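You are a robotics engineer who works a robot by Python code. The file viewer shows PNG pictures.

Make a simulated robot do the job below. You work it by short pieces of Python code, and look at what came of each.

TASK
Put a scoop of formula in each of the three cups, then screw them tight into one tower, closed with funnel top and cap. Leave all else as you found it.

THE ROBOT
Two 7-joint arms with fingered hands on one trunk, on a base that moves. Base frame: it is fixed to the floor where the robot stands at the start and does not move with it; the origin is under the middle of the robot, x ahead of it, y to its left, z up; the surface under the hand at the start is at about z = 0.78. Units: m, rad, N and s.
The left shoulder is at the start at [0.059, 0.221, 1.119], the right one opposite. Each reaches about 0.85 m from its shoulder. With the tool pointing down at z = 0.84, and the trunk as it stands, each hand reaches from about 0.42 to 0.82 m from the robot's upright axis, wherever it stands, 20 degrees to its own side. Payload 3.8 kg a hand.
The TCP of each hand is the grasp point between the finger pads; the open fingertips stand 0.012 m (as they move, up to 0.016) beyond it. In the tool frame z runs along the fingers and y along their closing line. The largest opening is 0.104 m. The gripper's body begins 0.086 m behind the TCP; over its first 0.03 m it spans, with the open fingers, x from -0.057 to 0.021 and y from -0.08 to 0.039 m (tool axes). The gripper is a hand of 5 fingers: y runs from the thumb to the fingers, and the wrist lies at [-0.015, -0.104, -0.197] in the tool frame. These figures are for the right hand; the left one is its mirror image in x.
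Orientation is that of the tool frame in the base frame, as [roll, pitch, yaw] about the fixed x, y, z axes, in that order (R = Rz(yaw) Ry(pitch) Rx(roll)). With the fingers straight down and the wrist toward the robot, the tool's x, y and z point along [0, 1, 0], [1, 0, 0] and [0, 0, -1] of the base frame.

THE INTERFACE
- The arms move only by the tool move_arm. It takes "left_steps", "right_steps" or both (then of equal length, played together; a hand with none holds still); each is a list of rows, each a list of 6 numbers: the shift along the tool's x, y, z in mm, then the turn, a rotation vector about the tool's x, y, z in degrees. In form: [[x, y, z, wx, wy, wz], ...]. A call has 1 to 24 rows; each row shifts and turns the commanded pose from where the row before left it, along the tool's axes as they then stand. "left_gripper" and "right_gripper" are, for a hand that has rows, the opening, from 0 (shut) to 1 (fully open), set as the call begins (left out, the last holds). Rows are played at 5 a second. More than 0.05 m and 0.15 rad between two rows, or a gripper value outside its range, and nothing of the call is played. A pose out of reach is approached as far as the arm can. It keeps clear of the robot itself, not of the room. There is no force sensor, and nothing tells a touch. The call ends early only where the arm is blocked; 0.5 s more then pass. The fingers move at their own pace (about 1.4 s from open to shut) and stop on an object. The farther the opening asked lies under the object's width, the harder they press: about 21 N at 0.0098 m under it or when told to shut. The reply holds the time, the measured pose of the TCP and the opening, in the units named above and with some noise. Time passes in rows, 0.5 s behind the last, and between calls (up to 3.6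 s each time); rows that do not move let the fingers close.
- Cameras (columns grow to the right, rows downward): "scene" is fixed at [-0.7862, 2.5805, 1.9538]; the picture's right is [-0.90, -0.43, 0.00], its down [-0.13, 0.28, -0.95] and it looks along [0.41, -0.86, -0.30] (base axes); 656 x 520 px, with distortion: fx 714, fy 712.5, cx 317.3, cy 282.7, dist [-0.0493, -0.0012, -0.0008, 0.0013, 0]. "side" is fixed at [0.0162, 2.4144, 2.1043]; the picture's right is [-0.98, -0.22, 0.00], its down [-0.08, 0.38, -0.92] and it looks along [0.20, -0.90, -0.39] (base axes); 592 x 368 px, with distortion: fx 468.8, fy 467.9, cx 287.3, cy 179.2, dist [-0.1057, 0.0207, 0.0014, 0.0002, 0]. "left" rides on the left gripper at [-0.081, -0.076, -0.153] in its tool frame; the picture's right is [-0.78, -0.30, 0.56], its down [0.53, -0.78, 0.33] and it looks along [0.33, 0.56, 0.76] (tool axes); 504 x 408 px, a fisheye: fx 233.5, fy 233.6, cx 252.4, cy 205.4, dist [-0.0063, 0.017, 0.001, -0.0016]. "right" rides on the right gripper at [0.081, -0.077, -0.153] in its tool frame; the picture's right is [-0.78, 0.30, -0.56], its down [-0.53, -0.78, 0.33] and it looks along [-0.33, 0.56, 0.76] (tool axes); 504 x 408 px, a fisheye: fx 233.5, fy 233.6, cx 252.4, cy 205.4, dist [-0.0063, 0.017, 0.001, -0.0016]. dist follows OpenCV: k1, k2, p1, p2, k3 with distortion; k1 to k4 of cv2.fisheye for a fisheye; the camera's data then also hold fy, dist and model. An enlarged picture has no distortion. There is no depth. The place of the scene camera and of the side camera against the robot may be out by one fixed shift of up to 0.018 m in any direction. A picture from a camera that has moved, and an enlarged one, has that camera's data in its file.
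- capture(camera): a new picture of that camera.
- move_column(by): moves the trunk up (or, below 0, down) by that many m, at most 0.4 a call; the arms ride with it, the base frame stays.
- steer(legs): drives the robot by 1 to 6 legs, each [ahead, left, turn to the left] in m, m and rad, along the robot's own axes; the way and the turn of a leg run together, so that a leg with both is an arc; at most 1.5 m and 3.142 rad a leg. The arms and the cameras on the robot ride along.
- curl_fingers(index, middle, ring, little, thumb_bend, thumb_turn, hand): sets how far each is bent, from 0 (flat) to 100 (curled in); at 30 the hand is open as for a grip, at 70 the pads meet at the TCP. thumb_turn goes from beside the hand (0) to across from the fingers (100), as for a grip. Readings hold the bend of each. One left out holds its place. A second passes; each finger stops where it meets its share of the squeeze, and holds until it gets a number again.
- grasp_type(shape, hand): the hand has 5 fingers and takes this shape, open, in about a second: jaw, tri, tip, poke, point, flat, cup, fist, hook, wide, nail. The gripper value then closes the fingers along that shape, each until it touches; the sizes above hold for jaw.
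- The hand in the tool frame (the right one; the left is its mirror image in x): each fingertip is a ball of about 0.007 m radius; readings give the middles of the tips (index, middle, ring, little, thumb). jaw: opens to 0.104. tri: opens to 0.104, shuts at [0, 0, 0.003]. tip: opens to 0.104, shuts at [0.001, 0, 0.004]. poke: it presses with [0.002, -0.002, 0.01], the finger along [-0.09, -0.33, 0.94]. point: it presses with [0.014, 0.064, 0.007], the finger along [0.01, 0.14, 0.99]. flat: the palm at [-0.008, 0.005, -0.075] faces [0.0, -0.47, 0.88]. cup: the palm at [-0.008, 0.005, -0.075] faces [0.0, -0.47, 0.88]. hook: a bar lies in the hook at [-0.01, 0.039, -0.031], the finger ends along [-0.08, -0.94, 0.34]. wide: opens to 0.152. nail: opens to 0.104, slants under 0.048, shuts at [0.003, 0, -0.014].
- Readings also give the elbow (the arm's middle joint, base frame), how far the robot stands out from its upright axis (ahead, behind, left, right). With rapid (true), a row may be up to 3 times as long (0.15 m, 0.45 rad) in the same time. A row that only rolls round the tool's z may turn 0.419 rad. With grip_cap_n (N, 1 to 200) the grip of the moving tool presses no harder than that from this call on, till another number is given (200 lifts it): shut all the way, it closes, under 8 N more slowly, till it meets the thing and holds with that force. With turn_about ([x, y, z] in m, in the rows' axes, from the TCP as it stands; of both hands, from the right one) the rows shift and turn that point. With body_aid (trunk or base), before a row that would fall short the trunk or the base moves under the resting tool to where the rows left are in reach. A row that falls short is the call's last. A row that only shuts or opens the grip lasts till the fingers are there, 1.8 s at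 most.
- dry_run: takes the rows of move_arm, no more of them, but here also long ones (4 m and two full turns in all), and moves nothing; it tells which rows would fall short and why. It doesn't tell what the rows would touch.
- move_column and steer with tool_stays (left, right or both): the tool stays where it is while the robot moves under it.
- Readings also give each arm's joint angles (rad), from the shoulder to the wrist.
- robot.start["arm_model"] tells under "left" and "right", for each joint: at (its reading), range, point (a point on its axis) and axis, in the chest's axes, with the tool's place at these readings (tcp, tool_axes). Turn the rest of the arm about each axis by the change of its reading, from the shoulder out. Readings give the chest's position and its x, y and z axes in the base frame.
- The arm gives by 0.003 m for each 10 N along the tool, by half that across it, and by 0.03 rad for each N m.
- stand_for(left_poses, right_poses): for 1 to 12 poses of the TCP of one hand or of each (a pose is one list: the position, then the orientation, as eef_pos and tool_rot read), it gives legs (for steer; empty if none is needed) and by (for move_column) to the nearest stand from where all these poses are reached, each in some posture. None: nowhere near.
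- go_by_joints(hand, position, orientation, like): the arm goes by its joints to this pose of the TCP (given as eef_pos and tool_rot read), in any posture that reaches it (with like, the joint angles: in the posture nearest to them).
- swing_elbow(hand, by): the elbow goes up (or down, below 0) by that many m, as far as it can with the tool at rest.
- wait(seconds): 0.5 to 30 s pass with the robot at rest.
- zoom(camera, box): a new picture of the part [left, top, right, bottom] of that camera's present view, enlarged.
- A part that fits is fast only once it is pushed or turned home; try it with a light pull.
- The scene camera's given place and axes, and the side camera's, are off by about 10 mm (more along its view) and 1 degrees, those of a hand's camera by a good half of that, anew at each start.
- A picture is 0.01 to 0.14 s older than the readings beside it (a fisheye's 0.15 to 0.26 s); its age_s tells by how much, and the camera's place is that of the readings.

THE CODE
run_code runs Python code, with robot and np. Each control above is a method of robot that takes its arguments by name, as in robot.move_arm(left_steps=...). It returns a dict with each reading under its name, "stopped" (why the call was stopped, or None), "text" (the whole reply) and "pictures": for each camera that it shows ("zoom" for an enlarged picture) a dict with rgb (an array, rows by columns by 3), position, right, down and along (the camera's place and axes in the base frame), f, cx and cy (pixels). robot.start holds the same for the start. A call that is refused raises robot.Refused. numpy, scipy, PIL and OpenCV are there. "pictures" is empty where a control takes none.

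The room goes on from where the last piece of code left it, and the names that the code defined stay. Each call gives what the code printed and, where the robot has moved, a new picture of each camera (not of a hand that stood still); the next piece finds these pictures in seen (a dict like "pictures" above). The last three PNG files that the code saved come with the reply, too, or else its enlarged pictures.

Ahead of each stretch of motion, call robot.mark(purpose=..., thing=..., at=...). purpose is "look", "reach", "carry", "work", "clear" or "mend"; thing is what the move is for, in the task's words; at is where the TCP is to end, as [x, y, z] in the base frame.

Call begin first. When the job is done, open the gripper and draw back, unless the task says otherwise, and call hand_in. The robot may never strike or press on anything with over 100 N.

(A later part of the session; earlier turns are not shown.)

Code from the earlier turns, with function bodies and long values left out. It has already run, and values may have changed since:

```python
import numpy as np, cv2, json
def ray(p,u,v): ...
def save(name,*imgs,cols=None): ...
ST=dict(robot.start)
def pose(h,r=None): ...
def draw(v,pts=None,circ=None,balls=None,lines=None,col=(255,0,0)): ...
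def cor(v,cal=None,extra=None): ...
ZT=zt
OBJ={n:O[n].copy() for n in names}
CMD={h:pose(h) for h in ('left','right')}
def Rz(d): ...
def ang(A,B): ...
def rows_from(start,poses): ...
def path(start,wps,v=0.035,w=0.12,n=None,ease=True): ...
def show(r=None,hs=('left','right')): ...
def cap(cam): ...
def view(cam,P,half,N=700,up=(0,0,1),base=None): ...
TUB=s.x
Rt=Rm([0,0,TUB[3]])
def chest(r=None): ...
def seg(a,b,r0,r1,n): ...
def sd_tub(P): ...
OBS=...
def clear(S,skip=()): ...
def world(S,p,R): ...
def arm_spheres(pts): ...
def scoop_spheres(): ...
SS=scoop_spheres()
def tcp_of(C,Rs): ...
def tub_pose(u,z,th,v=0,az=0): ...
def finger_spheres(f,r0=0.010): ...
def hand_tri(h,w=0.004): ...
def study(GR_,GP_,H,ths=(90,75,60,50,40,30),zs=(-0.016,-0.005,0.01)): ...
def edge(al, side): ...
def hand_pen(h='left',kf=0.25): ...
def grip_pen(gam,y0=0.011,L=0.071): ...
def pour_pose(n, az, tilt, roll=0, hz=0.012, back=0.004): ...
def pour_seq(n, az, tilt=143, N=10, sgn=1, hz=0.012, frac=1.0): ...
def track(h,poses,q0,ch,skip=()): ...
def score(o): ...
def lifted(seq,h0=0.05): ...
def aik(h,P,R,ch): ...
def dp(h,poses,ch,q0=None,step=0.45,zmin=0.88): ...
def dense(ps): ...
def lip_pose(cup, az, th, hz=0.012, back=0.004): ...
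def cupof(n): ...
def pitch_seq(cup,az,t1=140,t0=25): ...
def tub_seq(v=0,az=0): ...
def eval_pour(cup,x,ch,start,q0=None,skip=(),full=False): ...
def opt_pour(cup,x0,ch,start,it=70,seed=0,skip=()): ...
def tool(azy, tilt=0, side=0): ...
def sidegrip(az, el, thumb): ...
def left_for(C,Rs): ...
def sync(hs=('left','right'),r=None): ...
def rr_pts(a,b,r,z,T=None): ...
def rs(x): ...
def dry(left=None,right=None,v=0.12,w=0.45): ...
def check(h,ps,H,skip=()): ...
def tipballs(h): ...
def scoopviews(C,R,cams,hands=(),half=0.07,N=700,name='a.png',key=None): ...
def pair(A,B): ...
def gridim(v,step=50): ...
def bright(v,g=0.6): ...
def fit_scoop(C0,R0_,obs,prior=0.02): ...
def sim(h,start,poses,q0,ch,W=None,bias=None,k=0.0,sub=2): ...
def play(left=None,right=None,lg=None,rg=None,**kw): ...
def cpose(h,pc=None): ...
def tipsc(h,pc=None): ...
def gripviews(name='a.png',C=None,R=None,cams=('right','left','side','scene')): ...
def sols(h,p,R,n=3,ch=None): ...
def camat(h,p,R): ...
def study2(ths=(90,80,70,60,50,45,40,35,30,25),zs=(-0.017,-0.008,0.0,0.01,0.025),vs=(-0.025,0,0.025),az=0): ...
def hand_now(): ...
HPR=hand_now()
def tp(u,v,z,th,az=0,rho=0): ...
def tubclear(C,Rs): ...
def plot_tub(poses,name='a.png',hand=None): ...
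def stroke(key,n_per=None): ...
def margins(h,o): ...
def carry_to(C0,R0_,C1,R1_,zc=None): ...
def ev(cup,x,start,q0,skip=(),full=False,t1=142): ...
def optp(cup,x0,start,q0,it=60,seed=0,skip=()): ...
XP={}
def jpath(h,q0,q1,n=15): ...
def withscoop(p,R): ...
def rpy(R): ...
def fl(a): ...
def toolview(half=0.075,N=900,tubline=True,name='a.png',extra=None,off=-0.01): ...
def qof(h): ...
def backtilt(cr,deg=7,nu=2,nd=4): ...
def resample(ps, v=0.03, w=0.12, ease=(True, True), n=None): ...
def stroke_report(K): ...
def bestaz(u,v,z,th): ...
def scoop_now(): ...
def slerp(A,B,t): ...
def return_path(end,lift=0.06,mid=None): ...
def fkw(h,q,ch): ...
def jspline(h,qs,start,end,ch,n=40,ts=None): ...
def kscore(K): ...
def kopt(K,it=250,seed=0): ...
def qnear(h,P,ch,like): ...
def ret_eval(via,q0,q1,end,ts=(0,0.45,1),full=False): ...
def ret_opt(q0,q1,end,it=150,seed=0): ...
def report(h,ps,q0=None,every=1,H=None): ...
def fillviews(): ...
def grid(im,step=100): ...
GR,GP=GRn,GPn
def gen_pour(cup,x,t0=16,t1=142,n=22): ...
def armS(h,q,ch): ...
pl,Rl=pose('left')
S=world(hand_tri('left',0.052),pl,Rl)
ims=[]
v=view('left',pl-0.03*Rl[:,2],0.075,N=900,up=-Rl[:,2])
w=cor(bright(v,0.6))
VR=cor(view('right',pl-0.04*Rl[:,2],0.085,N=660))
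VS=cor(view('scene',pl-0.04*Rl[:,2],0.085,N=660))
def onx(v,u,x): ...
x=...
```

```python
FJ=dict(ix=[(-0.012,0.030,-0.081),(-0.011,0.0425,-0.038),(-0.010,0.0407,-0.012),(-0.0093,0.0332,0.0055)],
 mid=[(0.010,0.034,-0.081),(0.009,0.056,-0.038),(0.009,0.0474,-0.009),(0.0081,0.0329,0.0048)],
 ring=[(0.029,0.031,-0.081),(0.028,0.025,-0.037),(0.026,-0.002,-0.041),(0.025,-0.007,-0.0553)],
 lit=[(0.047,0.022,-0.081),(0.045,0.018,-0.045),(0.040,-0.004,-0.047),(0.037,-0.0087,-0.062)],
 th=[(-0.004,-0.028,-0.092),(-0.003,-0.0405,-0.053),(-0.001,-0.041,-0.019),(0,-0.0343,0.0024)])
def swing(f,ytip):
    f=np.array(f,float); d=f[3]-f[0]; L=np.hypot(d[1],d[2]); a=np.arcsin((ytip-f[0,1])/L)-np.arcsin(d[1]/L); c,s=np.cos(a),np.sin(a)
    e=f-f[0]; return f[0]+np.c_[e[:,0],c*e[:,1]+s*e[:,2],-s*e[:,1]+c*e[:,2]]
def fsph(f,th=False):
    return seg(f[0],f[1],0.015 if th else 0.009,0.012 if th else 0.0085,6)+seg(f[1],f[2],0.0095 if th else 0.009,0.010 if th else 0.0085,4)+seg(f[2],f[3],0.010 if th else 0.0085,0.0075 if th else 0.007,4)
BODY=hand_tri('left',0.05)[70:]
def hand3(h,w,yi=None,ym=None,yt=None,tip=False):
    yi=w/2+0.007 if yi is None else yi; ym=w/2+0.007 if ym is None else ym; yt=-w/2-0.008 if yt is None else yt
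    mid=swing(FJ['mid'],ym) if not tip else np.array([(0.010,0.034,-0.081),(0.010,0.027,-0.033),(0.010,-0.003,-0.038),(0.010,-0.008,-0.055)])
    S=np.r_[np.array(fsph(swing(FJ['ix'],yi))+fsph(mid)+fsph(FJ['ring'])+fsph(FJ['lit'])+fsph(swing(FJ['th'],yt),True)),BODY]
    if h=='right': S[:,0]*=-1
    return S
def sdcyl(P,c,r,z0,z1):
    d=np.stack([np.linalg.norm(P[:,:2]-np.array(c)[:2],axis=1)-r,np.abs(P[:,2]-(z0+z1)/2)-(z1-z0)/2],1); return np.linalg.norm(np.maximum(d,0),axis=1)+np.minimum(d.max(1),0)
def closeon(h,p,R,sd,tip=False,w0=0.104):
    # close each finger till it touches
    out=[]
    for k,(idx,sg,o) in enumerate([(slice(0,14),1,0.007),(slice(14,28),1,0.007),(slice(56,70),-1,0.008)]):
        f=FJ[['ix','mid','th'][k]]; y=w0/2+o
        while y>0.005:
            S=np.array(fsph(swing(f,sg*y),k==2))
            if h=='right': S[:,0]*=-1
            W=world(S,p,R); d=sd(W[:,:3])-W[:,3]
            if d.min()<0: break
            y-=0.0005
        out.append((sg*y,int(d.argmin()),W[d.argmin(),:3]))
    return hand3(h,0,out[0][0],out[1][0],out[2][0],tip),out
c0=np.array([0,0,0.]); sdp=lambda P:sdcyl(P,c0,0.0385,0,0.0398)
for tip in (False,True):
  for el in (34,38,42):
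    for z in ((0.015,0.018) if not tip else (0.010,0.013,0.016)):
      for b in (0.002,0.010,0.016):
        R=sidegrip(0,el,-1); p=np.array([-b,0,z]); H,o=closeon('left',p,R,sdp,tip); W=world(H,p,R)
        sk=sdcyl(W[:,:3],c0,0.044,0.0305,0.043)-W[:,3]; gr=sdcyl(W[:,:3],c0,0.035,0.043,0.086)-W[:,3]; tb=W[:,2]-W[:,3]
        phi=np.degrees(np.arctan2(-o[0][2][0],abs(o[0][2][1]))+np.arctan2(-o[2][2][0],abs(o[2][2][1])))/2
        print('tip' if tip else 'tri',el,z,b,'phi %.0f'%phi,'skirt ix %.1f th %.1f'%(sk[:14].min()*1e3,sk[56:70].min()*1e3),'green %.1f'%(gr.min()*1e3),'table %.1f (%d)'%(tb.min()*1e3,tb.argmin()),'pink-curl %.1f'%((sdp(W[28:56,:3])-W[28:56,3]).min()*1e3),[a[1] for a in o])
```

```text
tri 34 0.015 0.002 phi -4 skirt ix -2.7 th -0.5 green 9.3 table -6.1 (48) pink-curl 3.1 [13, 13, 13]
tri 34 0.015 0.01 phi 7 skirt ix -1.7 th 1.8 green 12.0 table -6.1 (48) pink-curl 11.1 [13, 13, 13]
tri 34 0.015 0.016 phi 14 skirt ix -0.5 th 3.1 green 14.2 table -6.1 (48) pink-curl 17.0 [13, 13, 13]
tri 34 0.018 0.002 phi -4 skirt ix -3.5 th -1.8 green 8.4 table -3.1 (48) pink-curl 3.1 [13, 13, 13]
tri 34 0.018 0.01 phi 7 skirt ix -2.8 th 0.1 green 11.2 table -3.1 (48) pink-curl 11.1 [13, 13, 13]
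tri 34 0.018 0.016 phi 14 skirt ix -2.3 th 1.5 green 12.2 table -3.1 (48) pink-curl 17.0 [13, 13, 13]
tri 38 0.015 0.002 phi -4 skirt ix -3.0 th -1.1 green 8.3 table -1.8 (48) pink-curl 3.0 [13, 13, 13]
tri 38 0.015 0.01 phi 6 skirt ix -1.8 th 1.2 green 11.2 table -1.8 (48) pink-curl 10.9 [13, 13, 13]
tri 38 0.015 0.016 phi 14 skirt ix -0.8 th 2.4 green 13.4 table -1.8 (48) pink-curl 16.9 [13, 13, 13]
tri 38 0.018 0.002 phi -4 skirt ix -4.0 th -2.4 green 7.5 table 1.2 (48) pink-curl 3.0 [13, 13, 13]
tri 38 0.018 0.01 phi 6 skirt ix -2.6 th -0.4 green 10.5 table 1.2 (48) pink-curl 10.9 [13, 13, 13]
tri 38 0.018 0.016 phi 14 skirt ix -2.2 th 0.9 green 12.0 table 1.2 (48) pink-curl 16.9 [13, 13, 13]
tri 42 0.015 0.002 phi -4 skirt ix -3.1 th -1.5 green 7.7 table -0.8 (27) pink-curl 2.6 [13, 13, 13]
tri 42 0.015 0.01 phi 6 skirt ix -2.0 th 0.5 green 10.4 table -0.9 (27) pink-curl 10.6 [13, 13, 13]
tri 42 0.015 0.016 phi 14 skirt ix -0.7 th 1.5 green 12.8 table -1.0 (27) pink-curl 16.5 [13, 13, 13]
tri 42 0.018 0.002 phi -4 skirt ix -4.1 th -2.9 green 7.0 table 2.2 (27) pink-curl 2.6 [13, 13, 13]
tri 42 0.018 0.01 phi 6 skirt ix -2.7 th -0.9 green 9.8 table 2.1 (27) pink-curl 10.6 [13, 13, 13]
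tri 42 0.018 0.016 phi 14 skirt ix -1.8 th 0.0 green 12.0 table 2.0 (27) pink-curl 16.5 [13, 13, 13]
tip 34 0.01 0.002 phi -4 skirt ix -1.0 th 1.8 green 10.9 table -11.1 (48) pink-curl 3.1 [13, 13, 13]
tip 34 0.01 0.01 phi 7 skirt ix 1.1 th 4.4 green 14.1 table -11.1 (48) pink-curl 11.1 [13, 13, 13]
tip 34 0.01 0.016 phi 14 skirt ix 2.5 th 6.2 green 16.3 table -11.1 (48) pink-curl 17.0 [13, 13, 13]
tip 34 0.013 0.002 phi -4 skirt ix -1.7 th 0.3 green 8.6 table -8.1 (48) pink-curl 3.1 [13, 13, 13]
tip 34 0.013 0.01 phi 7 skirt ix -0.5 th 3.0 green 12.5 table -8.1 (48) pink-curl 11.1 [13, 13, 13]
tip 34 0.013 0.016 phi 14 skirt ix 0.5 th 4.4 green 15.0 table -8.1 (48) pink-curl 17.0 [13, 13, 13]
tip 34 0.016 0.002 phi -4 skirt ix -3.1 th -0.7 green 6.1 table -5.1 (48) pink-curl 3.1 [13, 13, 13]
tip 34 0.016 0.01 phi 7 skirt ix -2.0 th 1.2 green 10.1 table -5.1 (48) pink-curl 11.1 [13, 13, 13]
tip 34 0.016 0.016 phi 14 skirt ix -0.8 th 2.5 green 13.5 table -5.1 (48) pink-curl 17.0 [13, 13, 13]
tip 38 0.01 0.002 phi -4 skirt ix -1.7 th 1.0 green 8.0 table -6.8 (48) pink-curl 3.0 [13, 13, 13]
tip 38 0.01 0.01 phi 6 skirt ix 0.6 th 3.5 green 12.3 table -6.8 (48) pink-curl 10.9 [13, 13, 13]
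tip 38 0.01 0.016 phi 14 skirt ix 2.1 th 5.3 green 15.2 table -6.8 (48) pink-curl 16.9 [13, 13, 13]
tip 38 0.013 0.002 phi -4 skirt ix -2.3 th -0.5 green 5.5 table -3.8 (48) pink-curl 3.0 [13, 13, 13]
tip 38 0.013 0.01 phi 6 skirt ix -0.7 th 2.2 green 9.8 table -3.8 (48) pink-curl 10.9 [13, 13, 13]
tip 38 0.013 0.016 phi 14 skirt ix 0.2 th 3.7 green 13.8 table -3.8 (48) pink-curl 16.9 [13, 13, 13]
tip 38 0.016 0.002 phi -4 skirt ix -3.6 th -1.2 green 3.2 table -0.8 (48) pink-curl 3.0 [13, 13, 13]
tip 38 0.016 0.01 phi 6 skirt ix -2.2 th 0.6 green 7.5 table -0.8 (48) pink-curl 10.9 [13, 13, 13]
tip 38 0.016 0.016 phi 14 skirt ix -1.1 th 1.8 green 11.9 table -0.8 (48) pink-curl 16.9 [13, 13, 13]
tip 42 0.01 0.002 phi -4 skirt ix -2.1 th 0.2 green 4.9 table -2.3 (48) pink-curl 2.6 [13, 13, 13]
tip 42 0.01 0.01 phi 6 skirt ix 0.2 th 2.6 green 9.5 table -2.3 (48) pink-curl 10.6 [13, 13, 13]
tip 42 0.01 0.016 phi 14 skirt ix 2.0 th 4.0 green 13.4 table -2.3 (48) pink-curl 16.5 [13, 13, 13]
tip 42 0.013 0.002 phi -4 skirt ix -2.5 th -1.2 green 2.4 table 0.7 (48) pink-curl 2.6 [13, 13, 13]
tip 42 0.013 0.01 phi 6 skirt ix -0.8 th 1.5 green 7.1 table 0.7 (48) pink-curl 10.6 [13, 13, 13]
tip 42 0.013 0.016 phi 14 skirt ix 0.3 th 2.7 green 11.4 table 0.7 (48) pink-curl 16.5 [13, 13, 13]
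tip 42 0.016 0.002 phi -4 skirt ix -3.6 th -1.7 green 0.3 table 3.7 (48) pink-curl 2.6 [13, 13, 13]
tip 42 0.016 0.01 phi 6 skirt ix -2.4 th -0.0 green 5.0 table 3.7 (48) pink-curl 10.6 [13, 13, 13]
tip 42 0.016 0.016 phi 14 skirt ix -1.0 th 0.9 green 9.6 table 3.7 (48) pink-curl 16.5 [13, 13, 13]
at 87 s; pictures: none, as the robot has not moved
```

```python
def lgrip(c,az,el,z,b,roll,lat=0):
    R=sidegrip(az,el,-1)@Rz(roll); d=np.array([np.cos(np.radians(az)),np.sin(np.radians(az)),0]); n=np.array([-d[1],d[0],0])
    return np.array([c[0],c[1],ZT+z])-b*d+lat*n,R
sdp=lambda P:sdcyl(P,c0,0.0385,ZT,ZT+0.0398)
HR=hand3('right',0.069); HRo=hand3('right',0.09)
for el in (38,40,42,45):
  for roll in (0,-5,-10):
    for b in (0.010,0.014):
        p,R=lgrip(c0,0,el,0.02,b,roll); H,o=closeon('left',p,R,sdp); W=world(H,p,R); tb=W[:,2]-W[:,3]-ZT; p[2]-=tb.min()-0.0015
        H,o=closeon('left',p,R,sdp); Wt=world(H,p,R); H=hand3('left',0,0.056,o[1][0],o[2][0]); W=world(H,p,R); tb=W[:,2]-W[:,3]-ZT
        sk=sdcyl(W[:,:3],c0,0.044,ZT+0.030,ZT+0.043)-W[:,3]; ski=(sdcyl(Wt[:14,:3],c0,0.044,ZT+0.030,ZT+0.043)-Wt[:14,3]).min()
        phi=np.degrees(np.arctan2(-o[1][2][0],abs(o[1][2][1]))+np.arctan2(-o[2][2][0],abs(o[2][2][1])))/2
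        pr=[pair(W,world(HH,np.array([0,0,ZT+0.078]),tool(a+75))) for HH in (HR,HRo) for a in (140,120,100,80,60,40,20)]
        print(el,roll,b,'z %.4f phi %.0f'%(p[2]-ZT,phi),'heights',np.round([(a[2][2]-ZT)*1e3 for a in o]),'skirt ix %.1f/%.1f mid %.1f th %.1f'%(ski*1e3,sk[:14].min()*1e3,sk[14:28].min()*1e3,sk[56:70].min()*1e3),tb.argmin(),np.round(np.array(pr)*1e3))
```

```text
38 0 0.01 z 0.0183 phi 13 heights [23.  9. 18.] skirt ix -3.2/6.0 mid 10.9 th -0.7 48 [ 7.  6.  1.  5.  9. 11.  9.  2. -0. -4. -0.  1.  6.  9.]
38 0 0.014 z 0.0183 phi 18 heights [23.  9. 17.] skirt ix -2.7/6.6 mid 11.5 th 0.1 48 [10. 10.  4.  8. 12. 14.  9.  5.  3. -1.  3.  4.  9.  9.]
38 -5 0.01 z 0.0205 phi 13 heights [22.  8. 23.] skirt ix -2.1/7.3 mid 12.3 th -3.6 27 [ 3.  6.  2.  6. 12. 14.  2. -2. -1. -4.  2.  3.  9.  2.]
38 -5 0.014 z 0.0205 phi 18 heights [22.  8. 23.] skirt ix -1.8/8.2 mid 12.6 th -3.3 27 [ 6. 10.  6.  9. 15. 17.  3.  1.  3. -1.  5.  6. 12.  3.]
38 -10 0.01 z 0.0234 phi 13 heights [22.  8. 29.] skirt ix -1.7/8.4 mid 12.9 th -5.8 27 [-2.  5.  3.  8. 13. 16. -2. -7. -2. -5.  2.  5. 11. -2.]
38 -10 0.014 z 0.0233 phi 18 heights [22.  8. 29.] skirt ix -1.2/9.4 mid 12.9 th -5.6 27 [ 1.  8.  7. 11. 16. 20. -2. -4.  0. -1.  6.  8. 14. -2.]
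40 0 0.01 z 0.0175 phi 13 heights [22.  8. 17.] skirt ix -2.7/6.0 mid 11.3 th -0.7 27 [ 5.  4. -1.  3.  8. 10.  6. -0. -3. -7. -2. -1.  5.  6.]
40 0 0.014 z 0.0175 phi 18 heights [22.  8. 17.] skirt ix -2.1/6.7 mid 11.8 th 0.1 27 [ 8.  8.  2.  6. 11. 13.  6.  3.  1. -3.  1.  2.  8.  6.]
40 -5 0.01 z 0.0203 phi 13 heights [22.  8. 23.] skirt ix -1.9/7.3 mid 12.1 th -3.6 27 [ 1.  4. -0.  4.  9. 12. -0. -4. -3. -7. -1.  1.  7. -0.]
40 -5 0.014 z 0.0203 phi 19 heights [22.  8. 23.] skirt ix -1.7/8.1 mid 12.5 th -3.3 27 [ 3.  7.  3.  7. 13. 16. -0. -2.  0. -4.  2.  4. 10. -0.]
40 -10 0.01 z 0.0232 phi 14 heights [21.  8. 29.] skirt ix -1.5/8.4 mid 12.6 th -5.2 27 [-4.  3.  0.  5. 10. 15. -3. -9. -4. -7. -0.  3.  9. -3.]
40 -10 0.014 z 0.0231 phi 19 heights [21.  8. 29.] skirt ix -1.0/9.4 mid 12.8 th -5.3 27 [-1.  6.  4.  8. 14. 18. -4. -6. -1. -4.  3.  6. 12. -4.]
42 0 0.01 z 0.0174 phi 14 heights [21.  8. 17.] skirt ix -2.7/6.0 mid 11.1 th -0.9 27 [  2.   1.  -3.   0.   6.   8.   4.  -3.  -6. -10.  -5.  -3.   3.   4.]
42 0 0.014 z 0.0175 phi 19 heights [22.  8. 17.] skirt ix -2.0/6.6 mid 11.6 th -0.1 27 [ 5.  5. -0.  3.  9. 11.  4.  0. -2. -7. -2. -0.  6.  4.]
42 -5 0.01 z 0.0202 phi 14 heights [21.  8. 22.] skirt ix -1.9/7.3 mid 11.7 th -3.6 27 [ -2.   1.  -3.   1.   7.  11.  -1.  -7.  -6. -10.  -3.  -1.   5.  -1.]
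42 -5 0.014 z 0.0202 phi 19 heights [21.  8. 22.] skirt ix -1.5/8.1 mid 12.1 th -3.3 27 [ 1.  4.  1.  4. 11. 14. -2. -4. -2. -7. -0.  2.  8. -2.]
42 -10 0.01 z 0.0229 phi 14 heights [21.  8. 28.] skirt ix -1.3/8.4 mid 12.4 th -5.0 27 [ -6.   0.  -2.   3.   8.  13.  -4. -12.  -6. -10.  -3.   1.   7.  -4.]
42 -10 0.014 z 0.0228 phi 19 heights [21.  8. 28.] skirt ix -0.9/9.4 mid 12.6 th -5.0 27 [-3.  4.  2.  6. 12. 15. -4. -8. -3. -6.  1.  4. 11. -4.]
45 0 0.01 z 0.0173 phi 14 heights [21.  8. 16.] skirt ix -2.9/6.0 mid 10.8 th -1.2 27 [ -2.  -3.  -7.  -4.   1.   5.   2.  -7. -10. -15.  -8.  -6.  -0.   2.]
45 0 0.014 z 0.0174 phi 19 heights [21.  8. 16.] skirt ix -2.0/6.6 mid 11.1 th -0.4 27 [  1.   1.  -4.  -1.   5.   9.   1.  -4.  -6. -11.  -5.  -3.   3.   1.]
45 -5 0.01 z 0.0199 phi 14 heights [21.  8. 22.] skirt ix -2.0/7.3 mid 11.4 th -3.6 27 [ -5.  -4.  -6.  -2.   3.   8.  -1. -11.  -9. -15.  -7.  -4.   2.  -1.]
45 -5 0.014 z 0.0199 phi 19 heights [21.  8. 22.] skirt ix -1.4/8.1 mid 11.9 th -3.3 27 [ -2.  -0.  -2.   1.   7.  11.  -3.  -8.  -6. -11.  -4.  -0.   6.  -3.]
45 -10 0.01 z 0.0225 phi 14 heights [20.  8. 28.] skirt ix -1.3/8.4 mid 12.0 th -4.6 27 [ -9.  -4.  -6.  -1.   4.   9.  -2. -16.  -9. -14.  -6.  -1.   5.  -2.]
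45 -10 0.014 z 0.0224 phi 19 heights [20.  8. 27.] skirt ix -0.6/9.4 mid 12.5 th -4.3 27 [ -6.  -0.  -2.   3.   8.  10.  -3. -12.  -6. -10.  -3.   2.   8.  -3.]
at 87 s; pictures: none, as the robot has not moved
```

```python
for el in (31,33,35,37,39):
  for roll in (4,8,12):
    for b in (0.012,):
        p,R=lgrip(c0,0,el,0.02,b,roll); H,o=closeon('left',p,R,sdp); W=world(H,p,R); tb=W[:,2]-W[:,3]-ZT; p[2]-=tb.min()-0.0015
        H,o=closeon('left',p,R,sdp); Wt=world(H,p,R); H=hand3('left',0,0.059,o[1][0],o[2][0]); W=world(H,p,R); tb=W[:,2]-W[:,3]-ZT
        sk=sdcyl(W[:,:3],c0,0.044,ZT+0.030,ZT+0.043)-W[:,3]
        phi=np.degrees(np.arctan2(-o[1][2][0],abs(o[1][2][1]))+np.arctan2(-o[2][2][0],abs(o[2][2][1])))/2
        pr=[pair(W,world(HH,np.array([0,0,ZT+0.080]),tool(a+75))) for HH in (HR,hand3('right',0.082)) for a in (160,140,120,100,80,60,40,20,0)]
        print(el,roll,b,'z %.4f phi %.0f'%(p[2]-ZT,phi),'h',np.round([(a[2][2]-ZT)*1e3 for a in o]),'skirt ix %.1f mid %.1f th %.1f'%(sk[:14].min()*1e3,sk[14:28].min()*1e3,sk[56:70].min()*1e3),tb.argmin(),np.round(np.array(pr)*1e3).astype(int))
```

```text
31 4 0.012 z 0.0247 phi 15 h [33. 18. 21.] skirt ix 7.4 mid 3.8 th -1.5 48 [20 17 14  8  9 13 14 17 25 17 14 12  4  6  8  9 15 24]
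31 8 0.012 z 0.0234 phi 15 h [35. 19. 17.] skirt ix 6.2 mid 2.4 th 1.6 48 [24 20 14  7  7 11 11 14 22 20 17 11  3  4  6  7 12 21]
31 12 0.012 z 0.0218 phi 15 h [36. 21. 13.] skirt ix 4.8 mid 1.3 th 4.3 48 [27 23 14  6  5  8  8 11 18 24 20 11  2  2  4  4  9 18]
33 4 0.012 z 0.0226 phi 15 h [31. 16. 19.] skirt ix 7.4 mid 5.5 th -0.1 48 [20 16 13  6  8 13 13 18 24 16 13 10  3  5  7  9 16 24]
33 8 0.012 z 0.0213 phi 15 h [32. 17. 15.] skirt ix 6.2 mid 4.0 th 2.3 48 [23 19 12  5  7 10 11 15 23 20 16 10  2  3  5  6 12 22]
33 12 0.012 z 0.0198 phi 15 h [34. 18. 11.] skirt ix 4.8 mid 2.8 th 5.4 48 [27 22 12  4  5  8  8 12 19 24 19  9  1  1  3  4 10 19]
35 4 0.012 z 0.0204 phi 15 h [28. 14. 17.] skirt ix 7.3 mid 7.3 th 0.6 48 [19 14 11  5  7 11 13 18 23 16 12  8  1  4  6  9 16 23]
35 8 0.012 z 0.0191 phi 15 h [30. 15. 13.] skirt ix 6.2 mid 5.8 th 3.3 48 [23 17 10  4  6  9 10 15 23 19 15  8  0  2  4  6 13 23]
35 12 0.012 z 0.0177 phi 15 h [31. 16.  9.] skirt ix 4.8 mid 4.6 th 6.5 48 [26 20 10  2  4  7  7 12 20 23 18  8 -1  0  2  3 10 20]
37 4 0.012 z 0.0183 phi 16 h [26. 12. 15.] skirt ix 7.4 mid 9.1 th 1.4 48 [18 13  9  3  6 10 12 18 23 15 10  6  0  3  5  8 16 23]
37 8 0.012 z 0.0170 phi 16 h [27. 13. 11.] skirt ix 6.1 mid 7.6 th 4.3 48 [22 16  9  2  5  8  9 15 24 19 13  6 -1  2  3  5 13 24]
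37 12 0.012 z 0.0170 phi 16 h [30. 15.  9.] skirt ix 4.8 mid 5.1 th 6.1 69 [24 18  8  0  2  6  6 11 19 21 15  5 -3 -1  0  2  9 19]
39 4 0.012 z 0.0161 phi 16 h [23.  9. 13.] skirt ix 7.8 mid 10.3 th 2.3 48 [18 12  7  1  5 10 11 16 24 14  9  4 -1  2  4  8 16 24]
39 8 0.012 z 0.0149 phi 16 h [25. 11.  9.] skirt ix 6.3 mid 8.9 th 4.8 48 [21 14  7  0  4  7  9 15 24 18 12  4 -2  1  2  5 13 24]
39 12 0.012 z 0.0169 phi 16 h [29. 15.  9.] skirt ix 4.8 mid 5.3 th 5.7 69 [22 15  5 -3  0  4  5 10 19 19 13  3 -6 -3 -2  0  8 19]
at 87 s; pictures: none, as the robot has not moved
```

```python
pk=cupof('pink'); ch=chest()
def clears(S,skip=()):
    o={n:float((f(S[:,:3])-S[:,3]).min()) for n,f in OBS.items() if n not in skip}; return [(n,round(v*1e3)) for n,v in sorted(o.items(),key=lambda a:a[1])[:3]]
HLo=hand3('left',0.098)
for el,roll,z in ((33,7,0.0217),(37,6,0.018)):
  for az in range(-75,-30,5):
    p,R=lgrip(pk,az,el,z,0.011,roll); W=world(HLo,p,R); s=sols('left',p,R)
    s=s[np.argsort(-s[:,10])]
    print(el,az,clears(W,('table','pink')),np.round(s[0],2) if len(s) else None, clears(armS('left',s[0][:7],ch)) if len(s) else None)
print(qof('left'))
```

```text
33 -75 [('poster', -4), ('med', 16), ('yellow', 78)] None None
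33 -70 [('poster', -2), ('med', 21), ('bottle', 67)] None None
33 -65 [('poster', 1), ('med', 23), ('bottle', 55)] [ 1.18 -0.04  2.08  0.59 -0.17 -0.92 -1.02  0.4   0.02  1.08  0.24 68.  ] [('bottle', 60), ('table', 64), ('poster', 108)]
33 -60 [('poster', 3), ('med', 26), ('bottle', 44)] [ 0.66  0.02  0.52  0.75  1.01 -0.68 -0.41  0.33  0.03  1.    0.4  70.  ] [('bottle', 60), ('table', 64), ('poster', 120)]
33 -55 [('poster', 4), ('med', 29), ('bottle', 33)] [ 0.64  0.5  -0.66  0.86  2.02 -0.13 -0.19  0.31  0.13  1.02  0.51 71.  ] [('bottle', 54), ('table', 64), ('poster', 130)]
33 -50 [('poster', 8), ('bottle', 24), ('med', 33)] [ 0.49  0.26 -0.14  0.95  1.09 -0.26  0.26  0.29  0.08  0.98  0.6  70.  ] [('bottle', 37), ('table', 64), ('purple', 138)]
33 -45 [('poster', 14), ('bottle', 16), ('med', 37)] [ 0.58  0.5  -0.69  1.01 -0.39 -0.17  2.29  0.3   0.13  1.01  0.66 68.  ] [('bottle', 20), ('table', 64), ('yellow', 144)]
33 -40 [('bottle', -1), ('poster', 21), ('med', 41)] [ 0.45  0.31 -0.31  1.05 -0.18 -0.22  1.73  0.28  0.09  0.98  0.7  54.  ] [('bottle', 3), ('table', 64), ('purple', 121)]
33 -35 [('bottle', -17), ('poster', 30), ('med', 45)] [ 0.48  0.36 -0.47  1.08 -0.54 -0.35  2.26  0.28  0.1   0.98  0.73 49.  ] [('bottle', -14), ('table', 64), ('purple', 116)]
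37 -75 [('poster', -2), ('med', 17), ('bottle', 74)] None None
37 -70 [('poster', 0), ('med', 20), ('bottle', 63)] [ 1.22  0.08  2.35  0.44 -0.54 -0.85 -1.03  0.4   0.05  1.09  0.09 67.  ] [('bottle', 72), ('table', 74), ('poster', 100)]
37 -65 [('poster', 2), ('med', 22), ('bottle', 53)] [ 1.23 -0.07  2.14  0.66 -0.27 -0.88 -1.03  0.41  0.01  1.1   0.31 69.  ] [('bottle', 54), ('table', 74), ('poster', 112)]
37 -60 [('poster', 4), ('med', 25), ('bottle', 43)] [ 0.68  0.47 -0.6   0.8   1.77 -0.26 -0.06  0.32  0.12  1.02  0.45 70.  ] [('bottle', 64), ('table', 74), ('poster', 123)]
37 -55 [('poster', 5), ('med', 28), ('bottle', 35)] [ 0.65  0.5  -0.67  0.9   1.29 -0.15  0.52  0.31  0.13  1.02  0.55 71.  ] [('bottle', 47), ('table', 74), ('poster', 133)]
37 -50 [('poster', 9), ('bottle', 27), ('med', 32)] [ 0.5   0.26 -0.15  0.97  0.78 -0.3   0.55  0.29  0.08  0.98  0.62 70.  ] [('bottle', 30), ('table', 74), ('purple', 140)]
37 -45 [('bottle', 10), ('poster', 16), ('med', 36)] [ 0.6   0.51 -0.7   1.03 -0.11 -0.25  2.    0.3   0.13  1.01  0.68 60.  ] [('bottle', 13), ('table', 74), ('yellow', 139)]
37 -40 [('bottle', -7), ('poster', 23), ('med', 41)] [ 0.48  0.34 -0.38  1.07 -0.15 -0.32  1.75  0.28  0.09  0.98  0.72 52.  ] [('bottle', -4), ('table', 74), ('yellow', 127)]
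37 -35 [('bottle', -24), ('poster', 31), ('med', 45)] [ 0.54  0.43 -0.61  1.09 -0.4  -0.45  2.23  0.29  0.11  1.    0.74 48.  ] [('bottle', -20), ('table', 74), ('yellow', 115)]
[ 1.508  1.36  -1.454  1.972  1.176 -0.918 -0.037]
at 87 s; pictures: none, as the robot has not moved
```

```python
LG=dict(az=-47,el=33,z=0.0225,b=0.010,roll=7)
pG,RG_=lgrip(pk,LG['az'],LG['el'],LG['z'],LG['b'],LG['roll']); dL=np.array([np.cos(np.radians(LG['az'])),np.sin(np.radians(LG['az'])),0])
W=world(HLo,pG,RG_); dd=OBS['poster'](W[:,:3])-W[:,3]; print(dd.argmin(),dd.min(),W[dd.argmin()]); dd=OBS['bottle'](W[:,:3])-W[:,3]; print(dd.argmin(),dd.min(),W[dd.argmin()])
pre=pG-0.02*dL+[0,0,0.055]
sync(['left'])
LP=path(CMD['left'],[(pre+[-0.05,0.02,0.085],slerp(CMD['left'][1],RG_,0.75)),(pre,RG_)],v=0.02,w=0.08,n=24)
print(np.degrees(ang(CMD['left'][1],RG_)))
LD=path((pre,RG_),[(pG,RG_)],v=0.012)
o=sim('left',None,LP+LD,qof('left'),ch); m=margins('left',o)
for a,oo,mm in list(zip(LP+LD,o,m))[1::2]: print(np.round(a[0],3),clears(world(HLo,*a),('table',)),clears(armS('left',oo[:7],ch))[0],np.round(oo[:7],2),round(mm.min(),2),round(oo[9],2))
K3=np.array([(-0.015,0.0,1.0,66,8,4,0.02),(-0.024,0.0,0.925,80,6,6,0.018),(-0.008,0.0,0.886,76,5,10,0.01),(0.02,0.0,0.884,64,5,10,0.008),(0.044,0.0,0.888,50,5,10,0.008),(0.051,0.0,0.901,41,5,10,0.008),(0.050,0.0,0.923,33,5,10,0.01),(0.048,0.0,0.957,22,5,8,0.014),(0.042,0.0,1.005,14,4,4,0.02)])
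K3,b=kopt(K3,200); print(np.round(K3,3),b)
```

```text
88 0.011920980296756138 [0.7565 0.1098 0.8162 0.015 ]
98 0.019581583515963473 [0.6634 0.0267 0.9535 0.024 ]
103.02863492270264
[0.645 0.099 1.032] [('bottle', 118), ('poster', 180), ('med', 191)] ('bottle', 273) [ 1.5   1.36 -1.45  1.96  1.19 -0.88  0.03] 0.56 1.22
[0.653 0.094 1.028] [('bottle', 124), ('poster', 172), ('med', 183)] ('bottle', 267) [ 1.48  1.36 -1.45  1.93  1.19 -0.81  0.16] 0.58 1.22
[0.662 0.089 1.022] [('bottle', 116), ('poster', 162), ('med', 172)] ('bottle', 257) [ 1.44  1.36 -1.45  1.91  1.18 -0.73  0.31] 0.6 1.21
[0.672 0.084 1.012] [('bottle', 100), ('poster', 149), ('med', 160)] ('bottle', 243) [ 1.41  1.35 -1.46  1.88  1.14 -0.64  0.47] 0.63 1.21
[0.683 0.078 1.001] [('bottle', 83), ('poster', 135), ('med', 147)] ('bottle', 225) [ 1.36  1.33 -1.46  1.85  1.07 -0.55  0.67] 0.67 1.2
[0.696 0.072 0.987] [('bottle', 67), ('poster', 120), ('med', 133)] ('bottle', 204) [ 1.3   1.3  -1.45  1.81  0.95 -0.47  0.9 ] 0.71 1.2
[0.709 0.066 0.972] [('bottle', 54), ('poster', 103), ('med', 118)] ('bottle', 181) [ 1.22  1.26 -1.42  1.76  0.79 -0.41  1.18] 0.75 1.18
[0.723 0.06  0.956] [('bottle', 49), ('poster', 85), ('med', 104)] ('bottle', 156) [ 1.1   1.21 -1.34  1.71  0.59 -0.37  1.47] 0.81 1.17
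[0.737 0.053 0.939] [('bottle', 48), ('poster', 68), ('med', 91)] ('bottle', 129) [ 0.95  1.13 -1.22  1.64  0.4  -0.36  1.73] 0.87 1.14
[0.753 0.047 0.913] [('poster', 50), ('bottle', 55), ('med', 77)] ('bottle', 95) [ 0.79  1.01 -1.06  1.54  0.21 -0.34  1.95] 0.98 1.11
[0.772 0.039 0.879] [('poster', 29), ('bottle', 50), ('pink', 57)] ('bottle', 59) [ 0.66  0.84 -0.9   1.38  0.03 -0.3   2.1 ] 0.9 1.06
[0.784 0.035 0.858] [('poster', 24), ('pink', 35), ('bottle', 39)] ('bottle', 43) [ 0.6   0.72 -0.8   1.27 -0.06 -0.26  2.15] 0.85 1.04
[0.787 0.032 0.845] [('pink', 24), ('poster', 26), ('bottle', 35)] ('bottle', 38) [ 0.6   0.68 -0.78  1.22 -0.1  -0.24  2.15] 0.85 1.03
[0.792 0.026 0.825] [('pink', 12), ('poster', 18), ('bottle', 29)] ('bottle', 32) [ 0.59  0.6  -0.74  1.11 -0.16 -0.19  2.15] 0.76 1.02
[0.797 0.021 0.807] [('pink', 7), ('poster', 12), ('bottle', 22)] ('bottle', 27) [ 0.59  0.52 -0.7   1.01 -0.23 -0.13  2.14] 0.66 1.01
[[-0.015  0.     1.    66.     4.85   9.903  0.02 ]
 [-0.024  0.     0.925 80.     5.39  10.994  0.018]
 [-0.008  0.     0.886 76.     5.974 11.244  0.01 ]
 [ 0.02   0.     0.884 64.     5.922 10.42   0.008]
 [ 0.044  0.     0.888 50.     6.005  9.957  0.008]
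 [ 0.051  0.     0.901 41.     6.402  9.77   0.008]
 [ 0.05   0.     0.923 33.     7.724  9.988  0.01 ]
 [ 0.048  0.     0.957 22.     6.585 10.014  0.014]
 [ 0.042  0.     1.005 14.     5.709  7.91   0.02 ]] (np.float64(0.013184909098858678), np.float64(0.008847877185951829), np.float64(0.006684322666904289))
at 87 s; pictures: none, as the robot has not moved
```

```python
SK3,X3=stroke(K3); TS3=[tcp_of(*a) for a in SK3]
HLc=hand3('left',0.074)
def lpose(c,zbase,az): return lgrip(c,az,LG['el'],LG['z']+zbase,LG['b'],LG['roll'])
qG=o[-1,:7]
for c,zb,az in [((0.60,-0.17),0.12,-65),((0.57,-0.20),0.11,-70),((0.62,-0.20),0.13,-65)]:
    wps=[(pG+[0,0,0.05],RG_),lpose((0.72,-0.07),0.14,-52),lpose(c,zb,az)]
    LC=path((pG,RG_),wps,v=0.025,w=0.08)
    L2=path(LC[-1],[lpose(OBJ['green'],0.04,-75),lpose(OBJ['green'],0,-75)],v=0.025,w=0.08)
    oo=sim('left',None,LC+L2,qG,ch); m=margins('left',oo)
    print(c,'clear',check('left',LC,HLc,('table','pink')),check('left',L2,HLc,('table','pink','green')),'margin',m.min().round(2),'dq',np.abs(np.diff(oo[:,:7],axis=0)).max().round(2)); print(np.round(oo[[len(LC)-1,-1]],2))
    print('arm',min(clear(armS('left',q[:7],ch)) for q in oo))
    LWp=world(HLc,*LC[-1]); OBS['lh']=lambda P,L=LWp:(np.linalg.norm(P[:,None,:]-L[None,:,:3],axis=2)-L[None,:,3]).min(1)
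    q3=sim('right',None,TS3,qnear('right',TS3[0],ch,[2.0,0.62,-1.98,1.33,1.53,-1.58,1.8]),ch)[-1,:7]
    cupP=np.array([c[0],c[1],ZT+zb+0.0398]); xx,e=optp(cupP,XP['green'],SK3[-1],q3,it=40); print(np.round(xx),e[:-1]); del OBS['lh']
```

```text
(0.6, -0.17) clear ((0.0003, 'bottle'), 13, 17) ((0.0198, 'bottle'), 0, 8) margin 0.4 dq 0.12
[[ 0.4   0.89 -0.93  2.09 -0.18 -0.64  2.2   0.23  0.22  1.04  0.  ]
 [ 0.06  0.82 -0.78  1.85 -0.61 -0.19  2.36  0.17  0.21  1.01  0.  ]]
arm (0.0254, 'bottle')
[105. 181. 207. 245. -45. -18.  10.] (np.float64(0.26745529498871534), np.float64(0.5222823361630484), np.int64(4), (0.0428, 'tub'), np.float64(3.3706635264055826), np.float64(0.21836514521541717))
(0.57, -0.2) clear ((0.0025, 'bottle'), 12, 18) ((0.0215, 'purple'), 7, 8) margin 0.4 dq 0.12
[[ 0.38  0.87 -0.97  2.11 -0.21 -0.6   2.17  0.23  0.22  1.03  0.  ]
 [ 0.05  0.82 -0.77  1.85 -0.59 -0.19  2.34  0.17  0.21  1.01  0.  ]]
arm (0.0254, 'bottle')
[111. 183. 207. 245. -45. -18.   9.] (np.float64(0.2666078664088916), np.float64(0.4109110538145715), np.int64(4), (0.0346, 'tub'), np.float64(3.3944760036216737), np.float64(0.21024217692695912))
(0.62, -0.2) clear ((0.0095, 'bottle'), 12, 17) ((0.0215, 'purple'), 8, 9) margin 0.41 dq 0.12
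[[ 0.5   0.78 -0.97  2.03 -0.13 -0.69  2.14  0.26  0.2   1.03  0.  ]
 [ 0.06  0.82 -0.78  1.85 -0.61 -0.19  2.36  0.17  0.21  1.01  0.  ]]
arm (0.0254, 'bottle')
[115. 189. 208. 232. -47. -29.  18.] (np.float64(0.26717556151411453), np.float64(0.45687092316769684), np.int64(4), (0.0512, 'lh'), np.float64(3.408250917515399), np.float64(0.22511417190190763))
at 87 s; pictures: none, as the robot has not moved
```

```python
gc=OBJ['green']; HRo=hand3('right',0.098)
for c,zb,az in [((0.73,-0.09),0.11,-50),((0.71,-0.10),0.15,-55),((0.70,-0.12),0.15,-60),((0.68,-0.14),0.15,-65)]:
    LC=path((pG,RG_),[(pG+[-0.005,-0.005,0.06],RG_),lpose(c,zb,az)],v=0.025,w=0.08)
    oo=sim('left',None,LC,qG,ch); m=margins('left',oo)
    LWp=np.r_[world(HLc,*LC[-1]),armS('left',oo[-1,:7],ch),[[c[0],c[1],ZT+zb+0.02,0.044]]]
    print(c,'clear',check('left',LC,HLc,('table','pink')),'margin',m.min().round(2),'pair at green',[[round(pair(LWp,world(HRo,np.array([gc[0],gc[1],z]),tool(a))),3) for z in (0.83,0.93)] for a in (20,60,100,130)])
    LWp=LWp[:-1]; OBS['lh']=lambda P,L=LWp:(np.linalg.norm(P[:,None,:]-L[None,:,:3],axis=2)-L[None,:,3]).min(1)
    cupP=np.array([c[0],c[1],ZT+zb+0.0398]); xx,e=optp(cupP,x if False else np.array([97,156,171,197,-35,-29,2.]),SK3[-1],q3,it=50); print('   ',np.round(xx),e[:-1]); del OBS['lh']
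```

```text
(0.73, -0.09) clear ((-0.0078, 'bottle'), 9, 10) margin 0.69 pair at green [[0.068, 0.049], [0.076, 0.038], [0.065, 0.026], [0.059, 0.031]]
    [ 93. 156. 176. 204. -41. -23.   2.] (np.float64(0.2789191117854363), np.float64(0.5156132327073748), np.int64(3), (0.0344, 'lh'), np.float64(2.8564880892470064), np.float64(0.18694048292455895))
(0.71, -0.1) clear ((0.0149, 'poster'), 0, 12) margin 0.66 pair at green [[0.071, 0.043], [0.068, 0.043], [0.065, 0.044], [0.06, 0.041]]
    [ 88. 154. 175. 202. -41. -27.  -5.] (np.float64(0.2814331622792866), np.float64(0.5624714632605374), np.int64(3), (0.0446, 'lh'), np.float64(2.7921926680365248), np.float64(0.19663870213416934))
(0.7, -0.12) clear ((0.0152, 'poster'), 0, 12) margin 0.66 pair at green [[0.068, 0.026], [0.053, 0.033], [0.052, 0.036], [0.043, 0.033]]
    [ 91. 154. 170. 194. -38. -32.  -5.] (np.float64(0.28653297946808437), np.float64(0.45633749279185487), np.int64(3), (0.0418, 'lh'), np.float64(2.716935404307348), np.float64(0.17383019181830883))
(0.68, -0.14) clear ((0.0152, 'poster'), 0, 13) margin 0.62 pair at green [[0.05, 0.002], [0.033, 0.016], [0.032, 0.021], [0.019, 0.019]]
    [ 91. 154. 170. 194. -38. -32.  -5.] (np.float64(0.28653493734545143), np.float64(0.4637408820179374), np.int64(3), (0.0456, 'lh'), np.float64(2.716726646731838), np.float64(0.16632026487496054))
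at 87 s; pictures: none, as the robot has not moved
```

```python
ch=chest(); q0=qof('right'); q1=qnear('right',TS3[0],ch,[2.0,0.62,-1.98,1.33,1.53,-1.58,1.8]); print(np.round(q0,2),np.round(q1,2))
via,e=ret_opt(q0,q1,TS3[0]); print(np.round(via,2),e[:-1])
RP=resample(e[-1],v=0.035,w=0.135); print(len(RP))
o=report('right',RP,every=2)
n=len(RP)
LP=path(CMD['left'],[(pre+[-0.05,0.02,0.085],slerp(CMD['left'][1],RG_,0.75)),(pre,RG_)],v=0.02,w=0.08,n=n)
print([round(pair(world(HLo,*a),np.r_[world(HPR,*b),world(SS,b[0]+b[1]@GP,b[1]@GR)]),3) for a,b in zip(LP,RP)])
if n<=24: _=dry(left=LP,right=RP)
```

```text
[ 1.27  0.22 -2.17  1.44 -0.88 -1.21  2.13] [ 2.02  0.59 -2.03  1.33  1.55 -1.58  2.  ]
[ 1.64  0.55 -1.7   1.94  0.28 -1.53  2.11] (np.float64(-0.41815120669312816), 0.0249, np.float64(0.4651150839254237), np.float64(2.3334537425590147))
19
[ 0.662 -0.132  0.901] ((0.0445, 'green'), (0.0172, 'yellow')) [ 1.28  0.24 -2.14  1.46 -0.85 -1.22  2.12] 0.43 1.11
[ 0.685 -0.157  0.949] ((0.0935, 'warmer'), (0.0281, 'warmer')) [ 1.32  0.31 -2.    1.58 -0.67 -1.27  2.1 ] 0.56 1.13
[ 0.7   -0.188  1.004] ((0.1061, 'warmer'), (0.0379, 'warmer')) [ 1.36  0.4  -1.85  1.72 -0.45 -1.34  2.07] 0.67 1.14
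[ 0.702 -0.221  1.057] ((0.1301, 'tub'), (0.0808, 'warmer')) [ 1.4   0.48 -1.67  1.85 -0.17 -1.43  2.02] 0.58 1.16
[ 0.691 -0.26   1.089] ((0.1403, 'tub'), (0.1174, 'tub')) [ 1.44  0.55 -1.51  1.94  0.14 -1.55  1.96] 0.45 1.18
[ 0.684 -0.304  1.086] ((0.1201, 'tub'), (0.0712, 'tub')) [ 1.45  0.59 -1.39  1.9   0.4  -1.67  1.9 ] 0.34 1.18
[ 0.683 -0.349  1.071] ((0.1, 'tub'), (0.0326, 'tub')) [ 1.45  0.6  -1.32  1.79  0.59 -1.77  1.86] 0.23 1.19
[ 0.683 -0.396  1.058] ((0.0899, 'tub'), (0.0259, 'tub')) [ 1.44  0.6  -1.26  1.63  0.74 -1.86  1.84] 0.14 1.19
[ 0.685 -0.44   1.056] ((0.0884, 'tub'), (0.0345, 'tub')) [ 1.45  0.6  -1.19  1.45  0.86 -1.94  1.85] 0.07 1.19
[ 0.688 -0.465  1.063] ((0.0883, 'tub'), (0.035, 'tub')) [ 1.46  0.6  -1.14  1.33  0.92 -1.97  1.86] 0.04 1.19
[0.189, 0.19, 0.196, 0.177, 0.149, 0.131, 0.129, 0.143, 0.167, 0.191, 0.214, 0.237, 0.263, 0.291, 0.325, 0.365, 0.409, 0.442, 0.458]
every row is in reach
left fingertips at the last pose, as now bent (base frame): [[0.813, 0.048, 0.865], [0.808, 0.056, 0.851], [0.739, 0.075, 0.865], [0.731, 0.085, 0.859], [0.758, 0.011, 0.852]]
right fingertips at the last pose, as now bent (base frame): [[0.698, -0.478, 1.054], [0.677, -0.469, 1.064], [0.663, -0.472, 1.122], [0.652, -0.476, 1.126], [0.699, -0.471, 1.064]]
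at 87 s; pictures: scene, side
```

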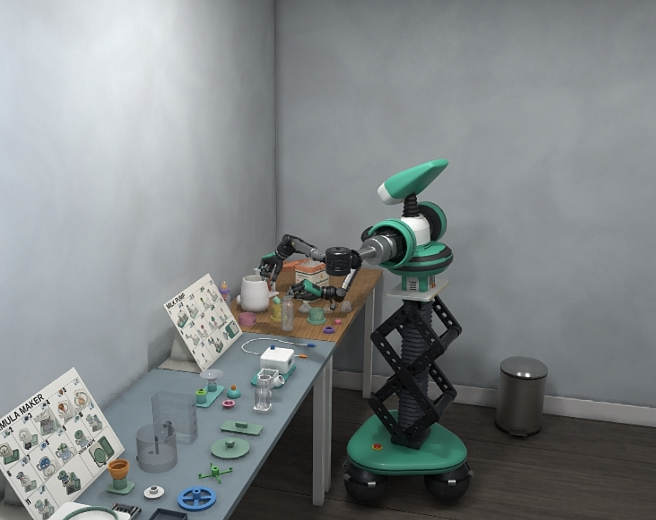

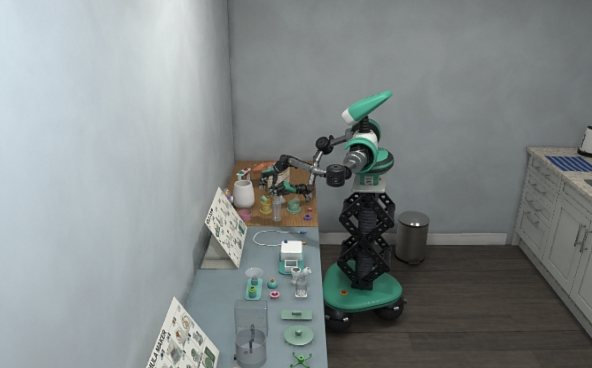

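```python
def ret_eval2(via,q0,q1,after,full=False):
    sc,cl,L,A,T=ret_eval(via,q0,q1,after[0],full=True)
    o=sim('right',None,T[1::2]+after[:10:3],q0,ch); mg=margins('right',o).min()
    s=sc+2.5*min(mg,0.33)
    return (s,cl,L,A,mg,o[11],T) if full else s
def ret_opt2(q0,q1,after,via,it=120,seed=0):
    rng=np.random.default_rng(seed); b=ret_eval2(via,q0,q1,after)
    for k in range(it):
        y=via+rng.normal(size=7)*0.14*(rng.random(7)<0.5)*(1 if k<it/2 else 0.5); s=ret_eval2(y,q0,q1,after)
        if s>b: via,b=y,s
    return via,ret_eval2(via,q0,q1,after,full=True)
via,e=ret_opt2(q0,q1,TS3,np.array([1.7,0.6,-1.9,1.7,0.6,-0.7,2.0]),it=200); print(np.round(via,2),e[:-1])
RP=resample(e[-1],v=0.035,w=0.135); print(len(RP))
o=report('right',RP,every=2)
```

```text
[ 1.95  0.82 -2.04  2.03  0.55 -0.8   1.84] (np.float64(0.36376385784293297), 0.0266, np.float64(0.4536599121399092), np.float64(2.525254100057193), np.float64(0.340791464075767), array([ 1.9574,  0.6564, -1.9091,  1.4076,  1.4101, -1.5519,  1.9734,  0.3679, -0.5928,  1.2965,  0.    ]))
21
[ 0.663 -0.137  0.893] ((0.0383, 'green'), (0.0071, 'yellow')) [ 1.29  0.25 -2.15  1.47 -0.84 -1.18  2.11] 0.41 1.11
[ 0.692 -0.188  0.911] ((0.0754, 'green'), (0.0263, 'warmer')) [ 1.4   0.39 -2.09  1.6  -0.59 -1.07  2.02] 0.47 1.15
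[ 0.699 -0.239  0.951] ((0.0582, 'tub'), (0.046, 'warmer')) [ 1.56  0.57 -2.03  1.79 -0.21 -0.94  1.91] 0.53 1.2
[ 0.682 -0.268  1.004] ((0.0722, 'tub'), (0.0833, 'warmer')) [ 1.74  0.73 -1.99  1.95  0.19 -0.84  1.82] 0.57 1.24
[ 0.665 -0.289  1.053] ((0.0949, 'tub'), (0.079, 'tub')) [ 1.88  0.85 -1.95  2.03  0.57 -0.83  1.78] 0.49 1.27
[ 0.671 -0.32   1.074] ((0.1037, 'tub'), (0.0619, 'tub')) [ 1.95  0.88 -1.92  1.98  0.84 -0.91  1.79] 0.53 1.28
[ 0.686 -0.357  1.076] ((0.1041, 'tub'), (0.0394, 'tub')) [ 1.97  0.85 -1.91  1.88  1.02 -1.05  1.82] 0.64 1.29
[ 0.697 -0.394  1.071] ((0.1014, 'tub'), (0.0326, 'tub')) [ 1.97  0.8  -1.91  1.74  1.16 -1.2   1.86] 0.66 1.29
[ 0.7   -0.427  1.065] ((0.0925, 'tub'), (0.0273, 'tub')) [ 1.97  0.74 -1.91  1.59  1.29 -1.36  1.91] 0.65 1.3
[ 0.695 -0.454  1.062] ((0.0888, 'tub'), (0.0293, 'tub')) [ 1.96  0.66 -1.91  1.43  1.4  -1.53  1.97] 0.48 1.3
[ 0.688 -0.465  1.063] ((0.0883, 'tub'), (0.035, 'tub')) [ 1.95  0.62 -1.92  1.33  1.47 -1.63  2.  ] 0.37 1.3
at 87 s; pictures: none, as the robot has not moved
```

```python
bump=[0.005,0.012,0.018,0.02,0.018,0.013,0.008,0.004,0.001]+[0]*30
RP=[(a[0]+[0,0,b],a[1]) for a,b in zip(RP,bump)]; n=len(RP)
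print([clear(world(SS,a[0]+a[1]@GP,a[1]@GR))[0] for a in RP]); o=sim('right',None,RP+TS3[1:],q0,ch); print(margins('right',o).min())
LP=path(CMD['left'],[(pre+[-0.05,0.02,0.085],slerp(CMD['left'][1],RG_,0.75)),(pre,RG_)],v=0.02,w=0.08,n=n)
print(min(pair(world(HLo,*a),np.r_[world(HPR,*b),world(SS,b[0]+b[1]@GP,b[1]@GR)]) for a,b in zip(LP,RP)),check('left',LP,HLo))
rr=np.array(rows_from(CMD['right'],RP)); print(np.linalg.norm(rr[:,:3],axis=1).max(),np.linalg.norm(rr[:,3:],axis=1).max())
robot.mark(purpose='reach',thing='pink cup (left hand), while the scoop goes back to the tub',at=[float(t) for t in pre])
r=play(left=LP,right=RP,lg=0.94); show()
def tubview(name='b.png',S=None):
    Rc=cap('right'); v2=view('right',[TUB[0],TUB[1],0.897],0.1,N=900,base=Rc,up=Rt[:,0]); w=cor(bright(v2,0.7))
    w['im']=draw(w,lines=[rr_pts(TUB[4],TUB[5],TUB[6],TUB[2]),rr_pts(0.049,0.073,0.016,0.897)],col=(0,0,255))
    if S is not None: w['im']=draw(w,lines=[np.array([a[0] for a in S[7:18]])],col=(255,0,0))
    return v2,w['im']
v1,im1=toolview(name=None,half=0.08); vt,imt=tubview(S=SK3); save('a.png',im1,imt)
vL=view('left',pk-[0,0,0.02],0.12,N=900); w=cor(bright(vL,0.8)); w['im']=draw(w,circ=[(pk,0.0401),([pk[0],pk[1],ZT],0.0381)])
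vS=view('scene',pk+[-0.04,0.03,0.02],0.16,N=900); save('b.png',w['im'],vS['rgb'])
```

```text
[0.0121, 0.0248, 0.0263, 0.0308, 0.046, 0.0642, 0.0846, 0.0822, 0.0794, 0.0722, 0.0619, 0.0498, 0.0394, 0.0333, 0.0326, 0.0306, 0.0273, 0.0261, 0.0293, 0.0344, 0.035]
0.3394709832932805
0.19357982955346537 ((0.0241, 'poster'), 20, 21)
36.88858048767908 7.594090278867486
t 91.6 stopped None chest [0.0972, -0.2104, 1.2326]
left [0.7829 0.0352 0.8561] err mm [-1.1  0.4 -1.4] deg [-0.2  0.1  0.2] w 0.0961 bend [32.0, 32.0, 95.0, 96.0, 33.0, 98.0] q [0.572, 0.702, -0.75, 1.265, -0.031, -0.26, 2.089] elbow [0.2784, 0.1786, 1.0359]
right [ 0.6885 -0.4666  1.065 ] err mm [ 0.1 -1.3  1.7] deg [-0.1 -0.  -0. ] w 0.0 bend [60.0, 73.0, 97.0, 97.0, 74.0, 98.0] q [1.93, 0.62, -1.887, 1.323, 1.445, -1.649, 2.002] elbow [0.3754, -0.5844, 1.2934]
at 92 s; pictures: scene, right, left, side, a.png, b.png
```

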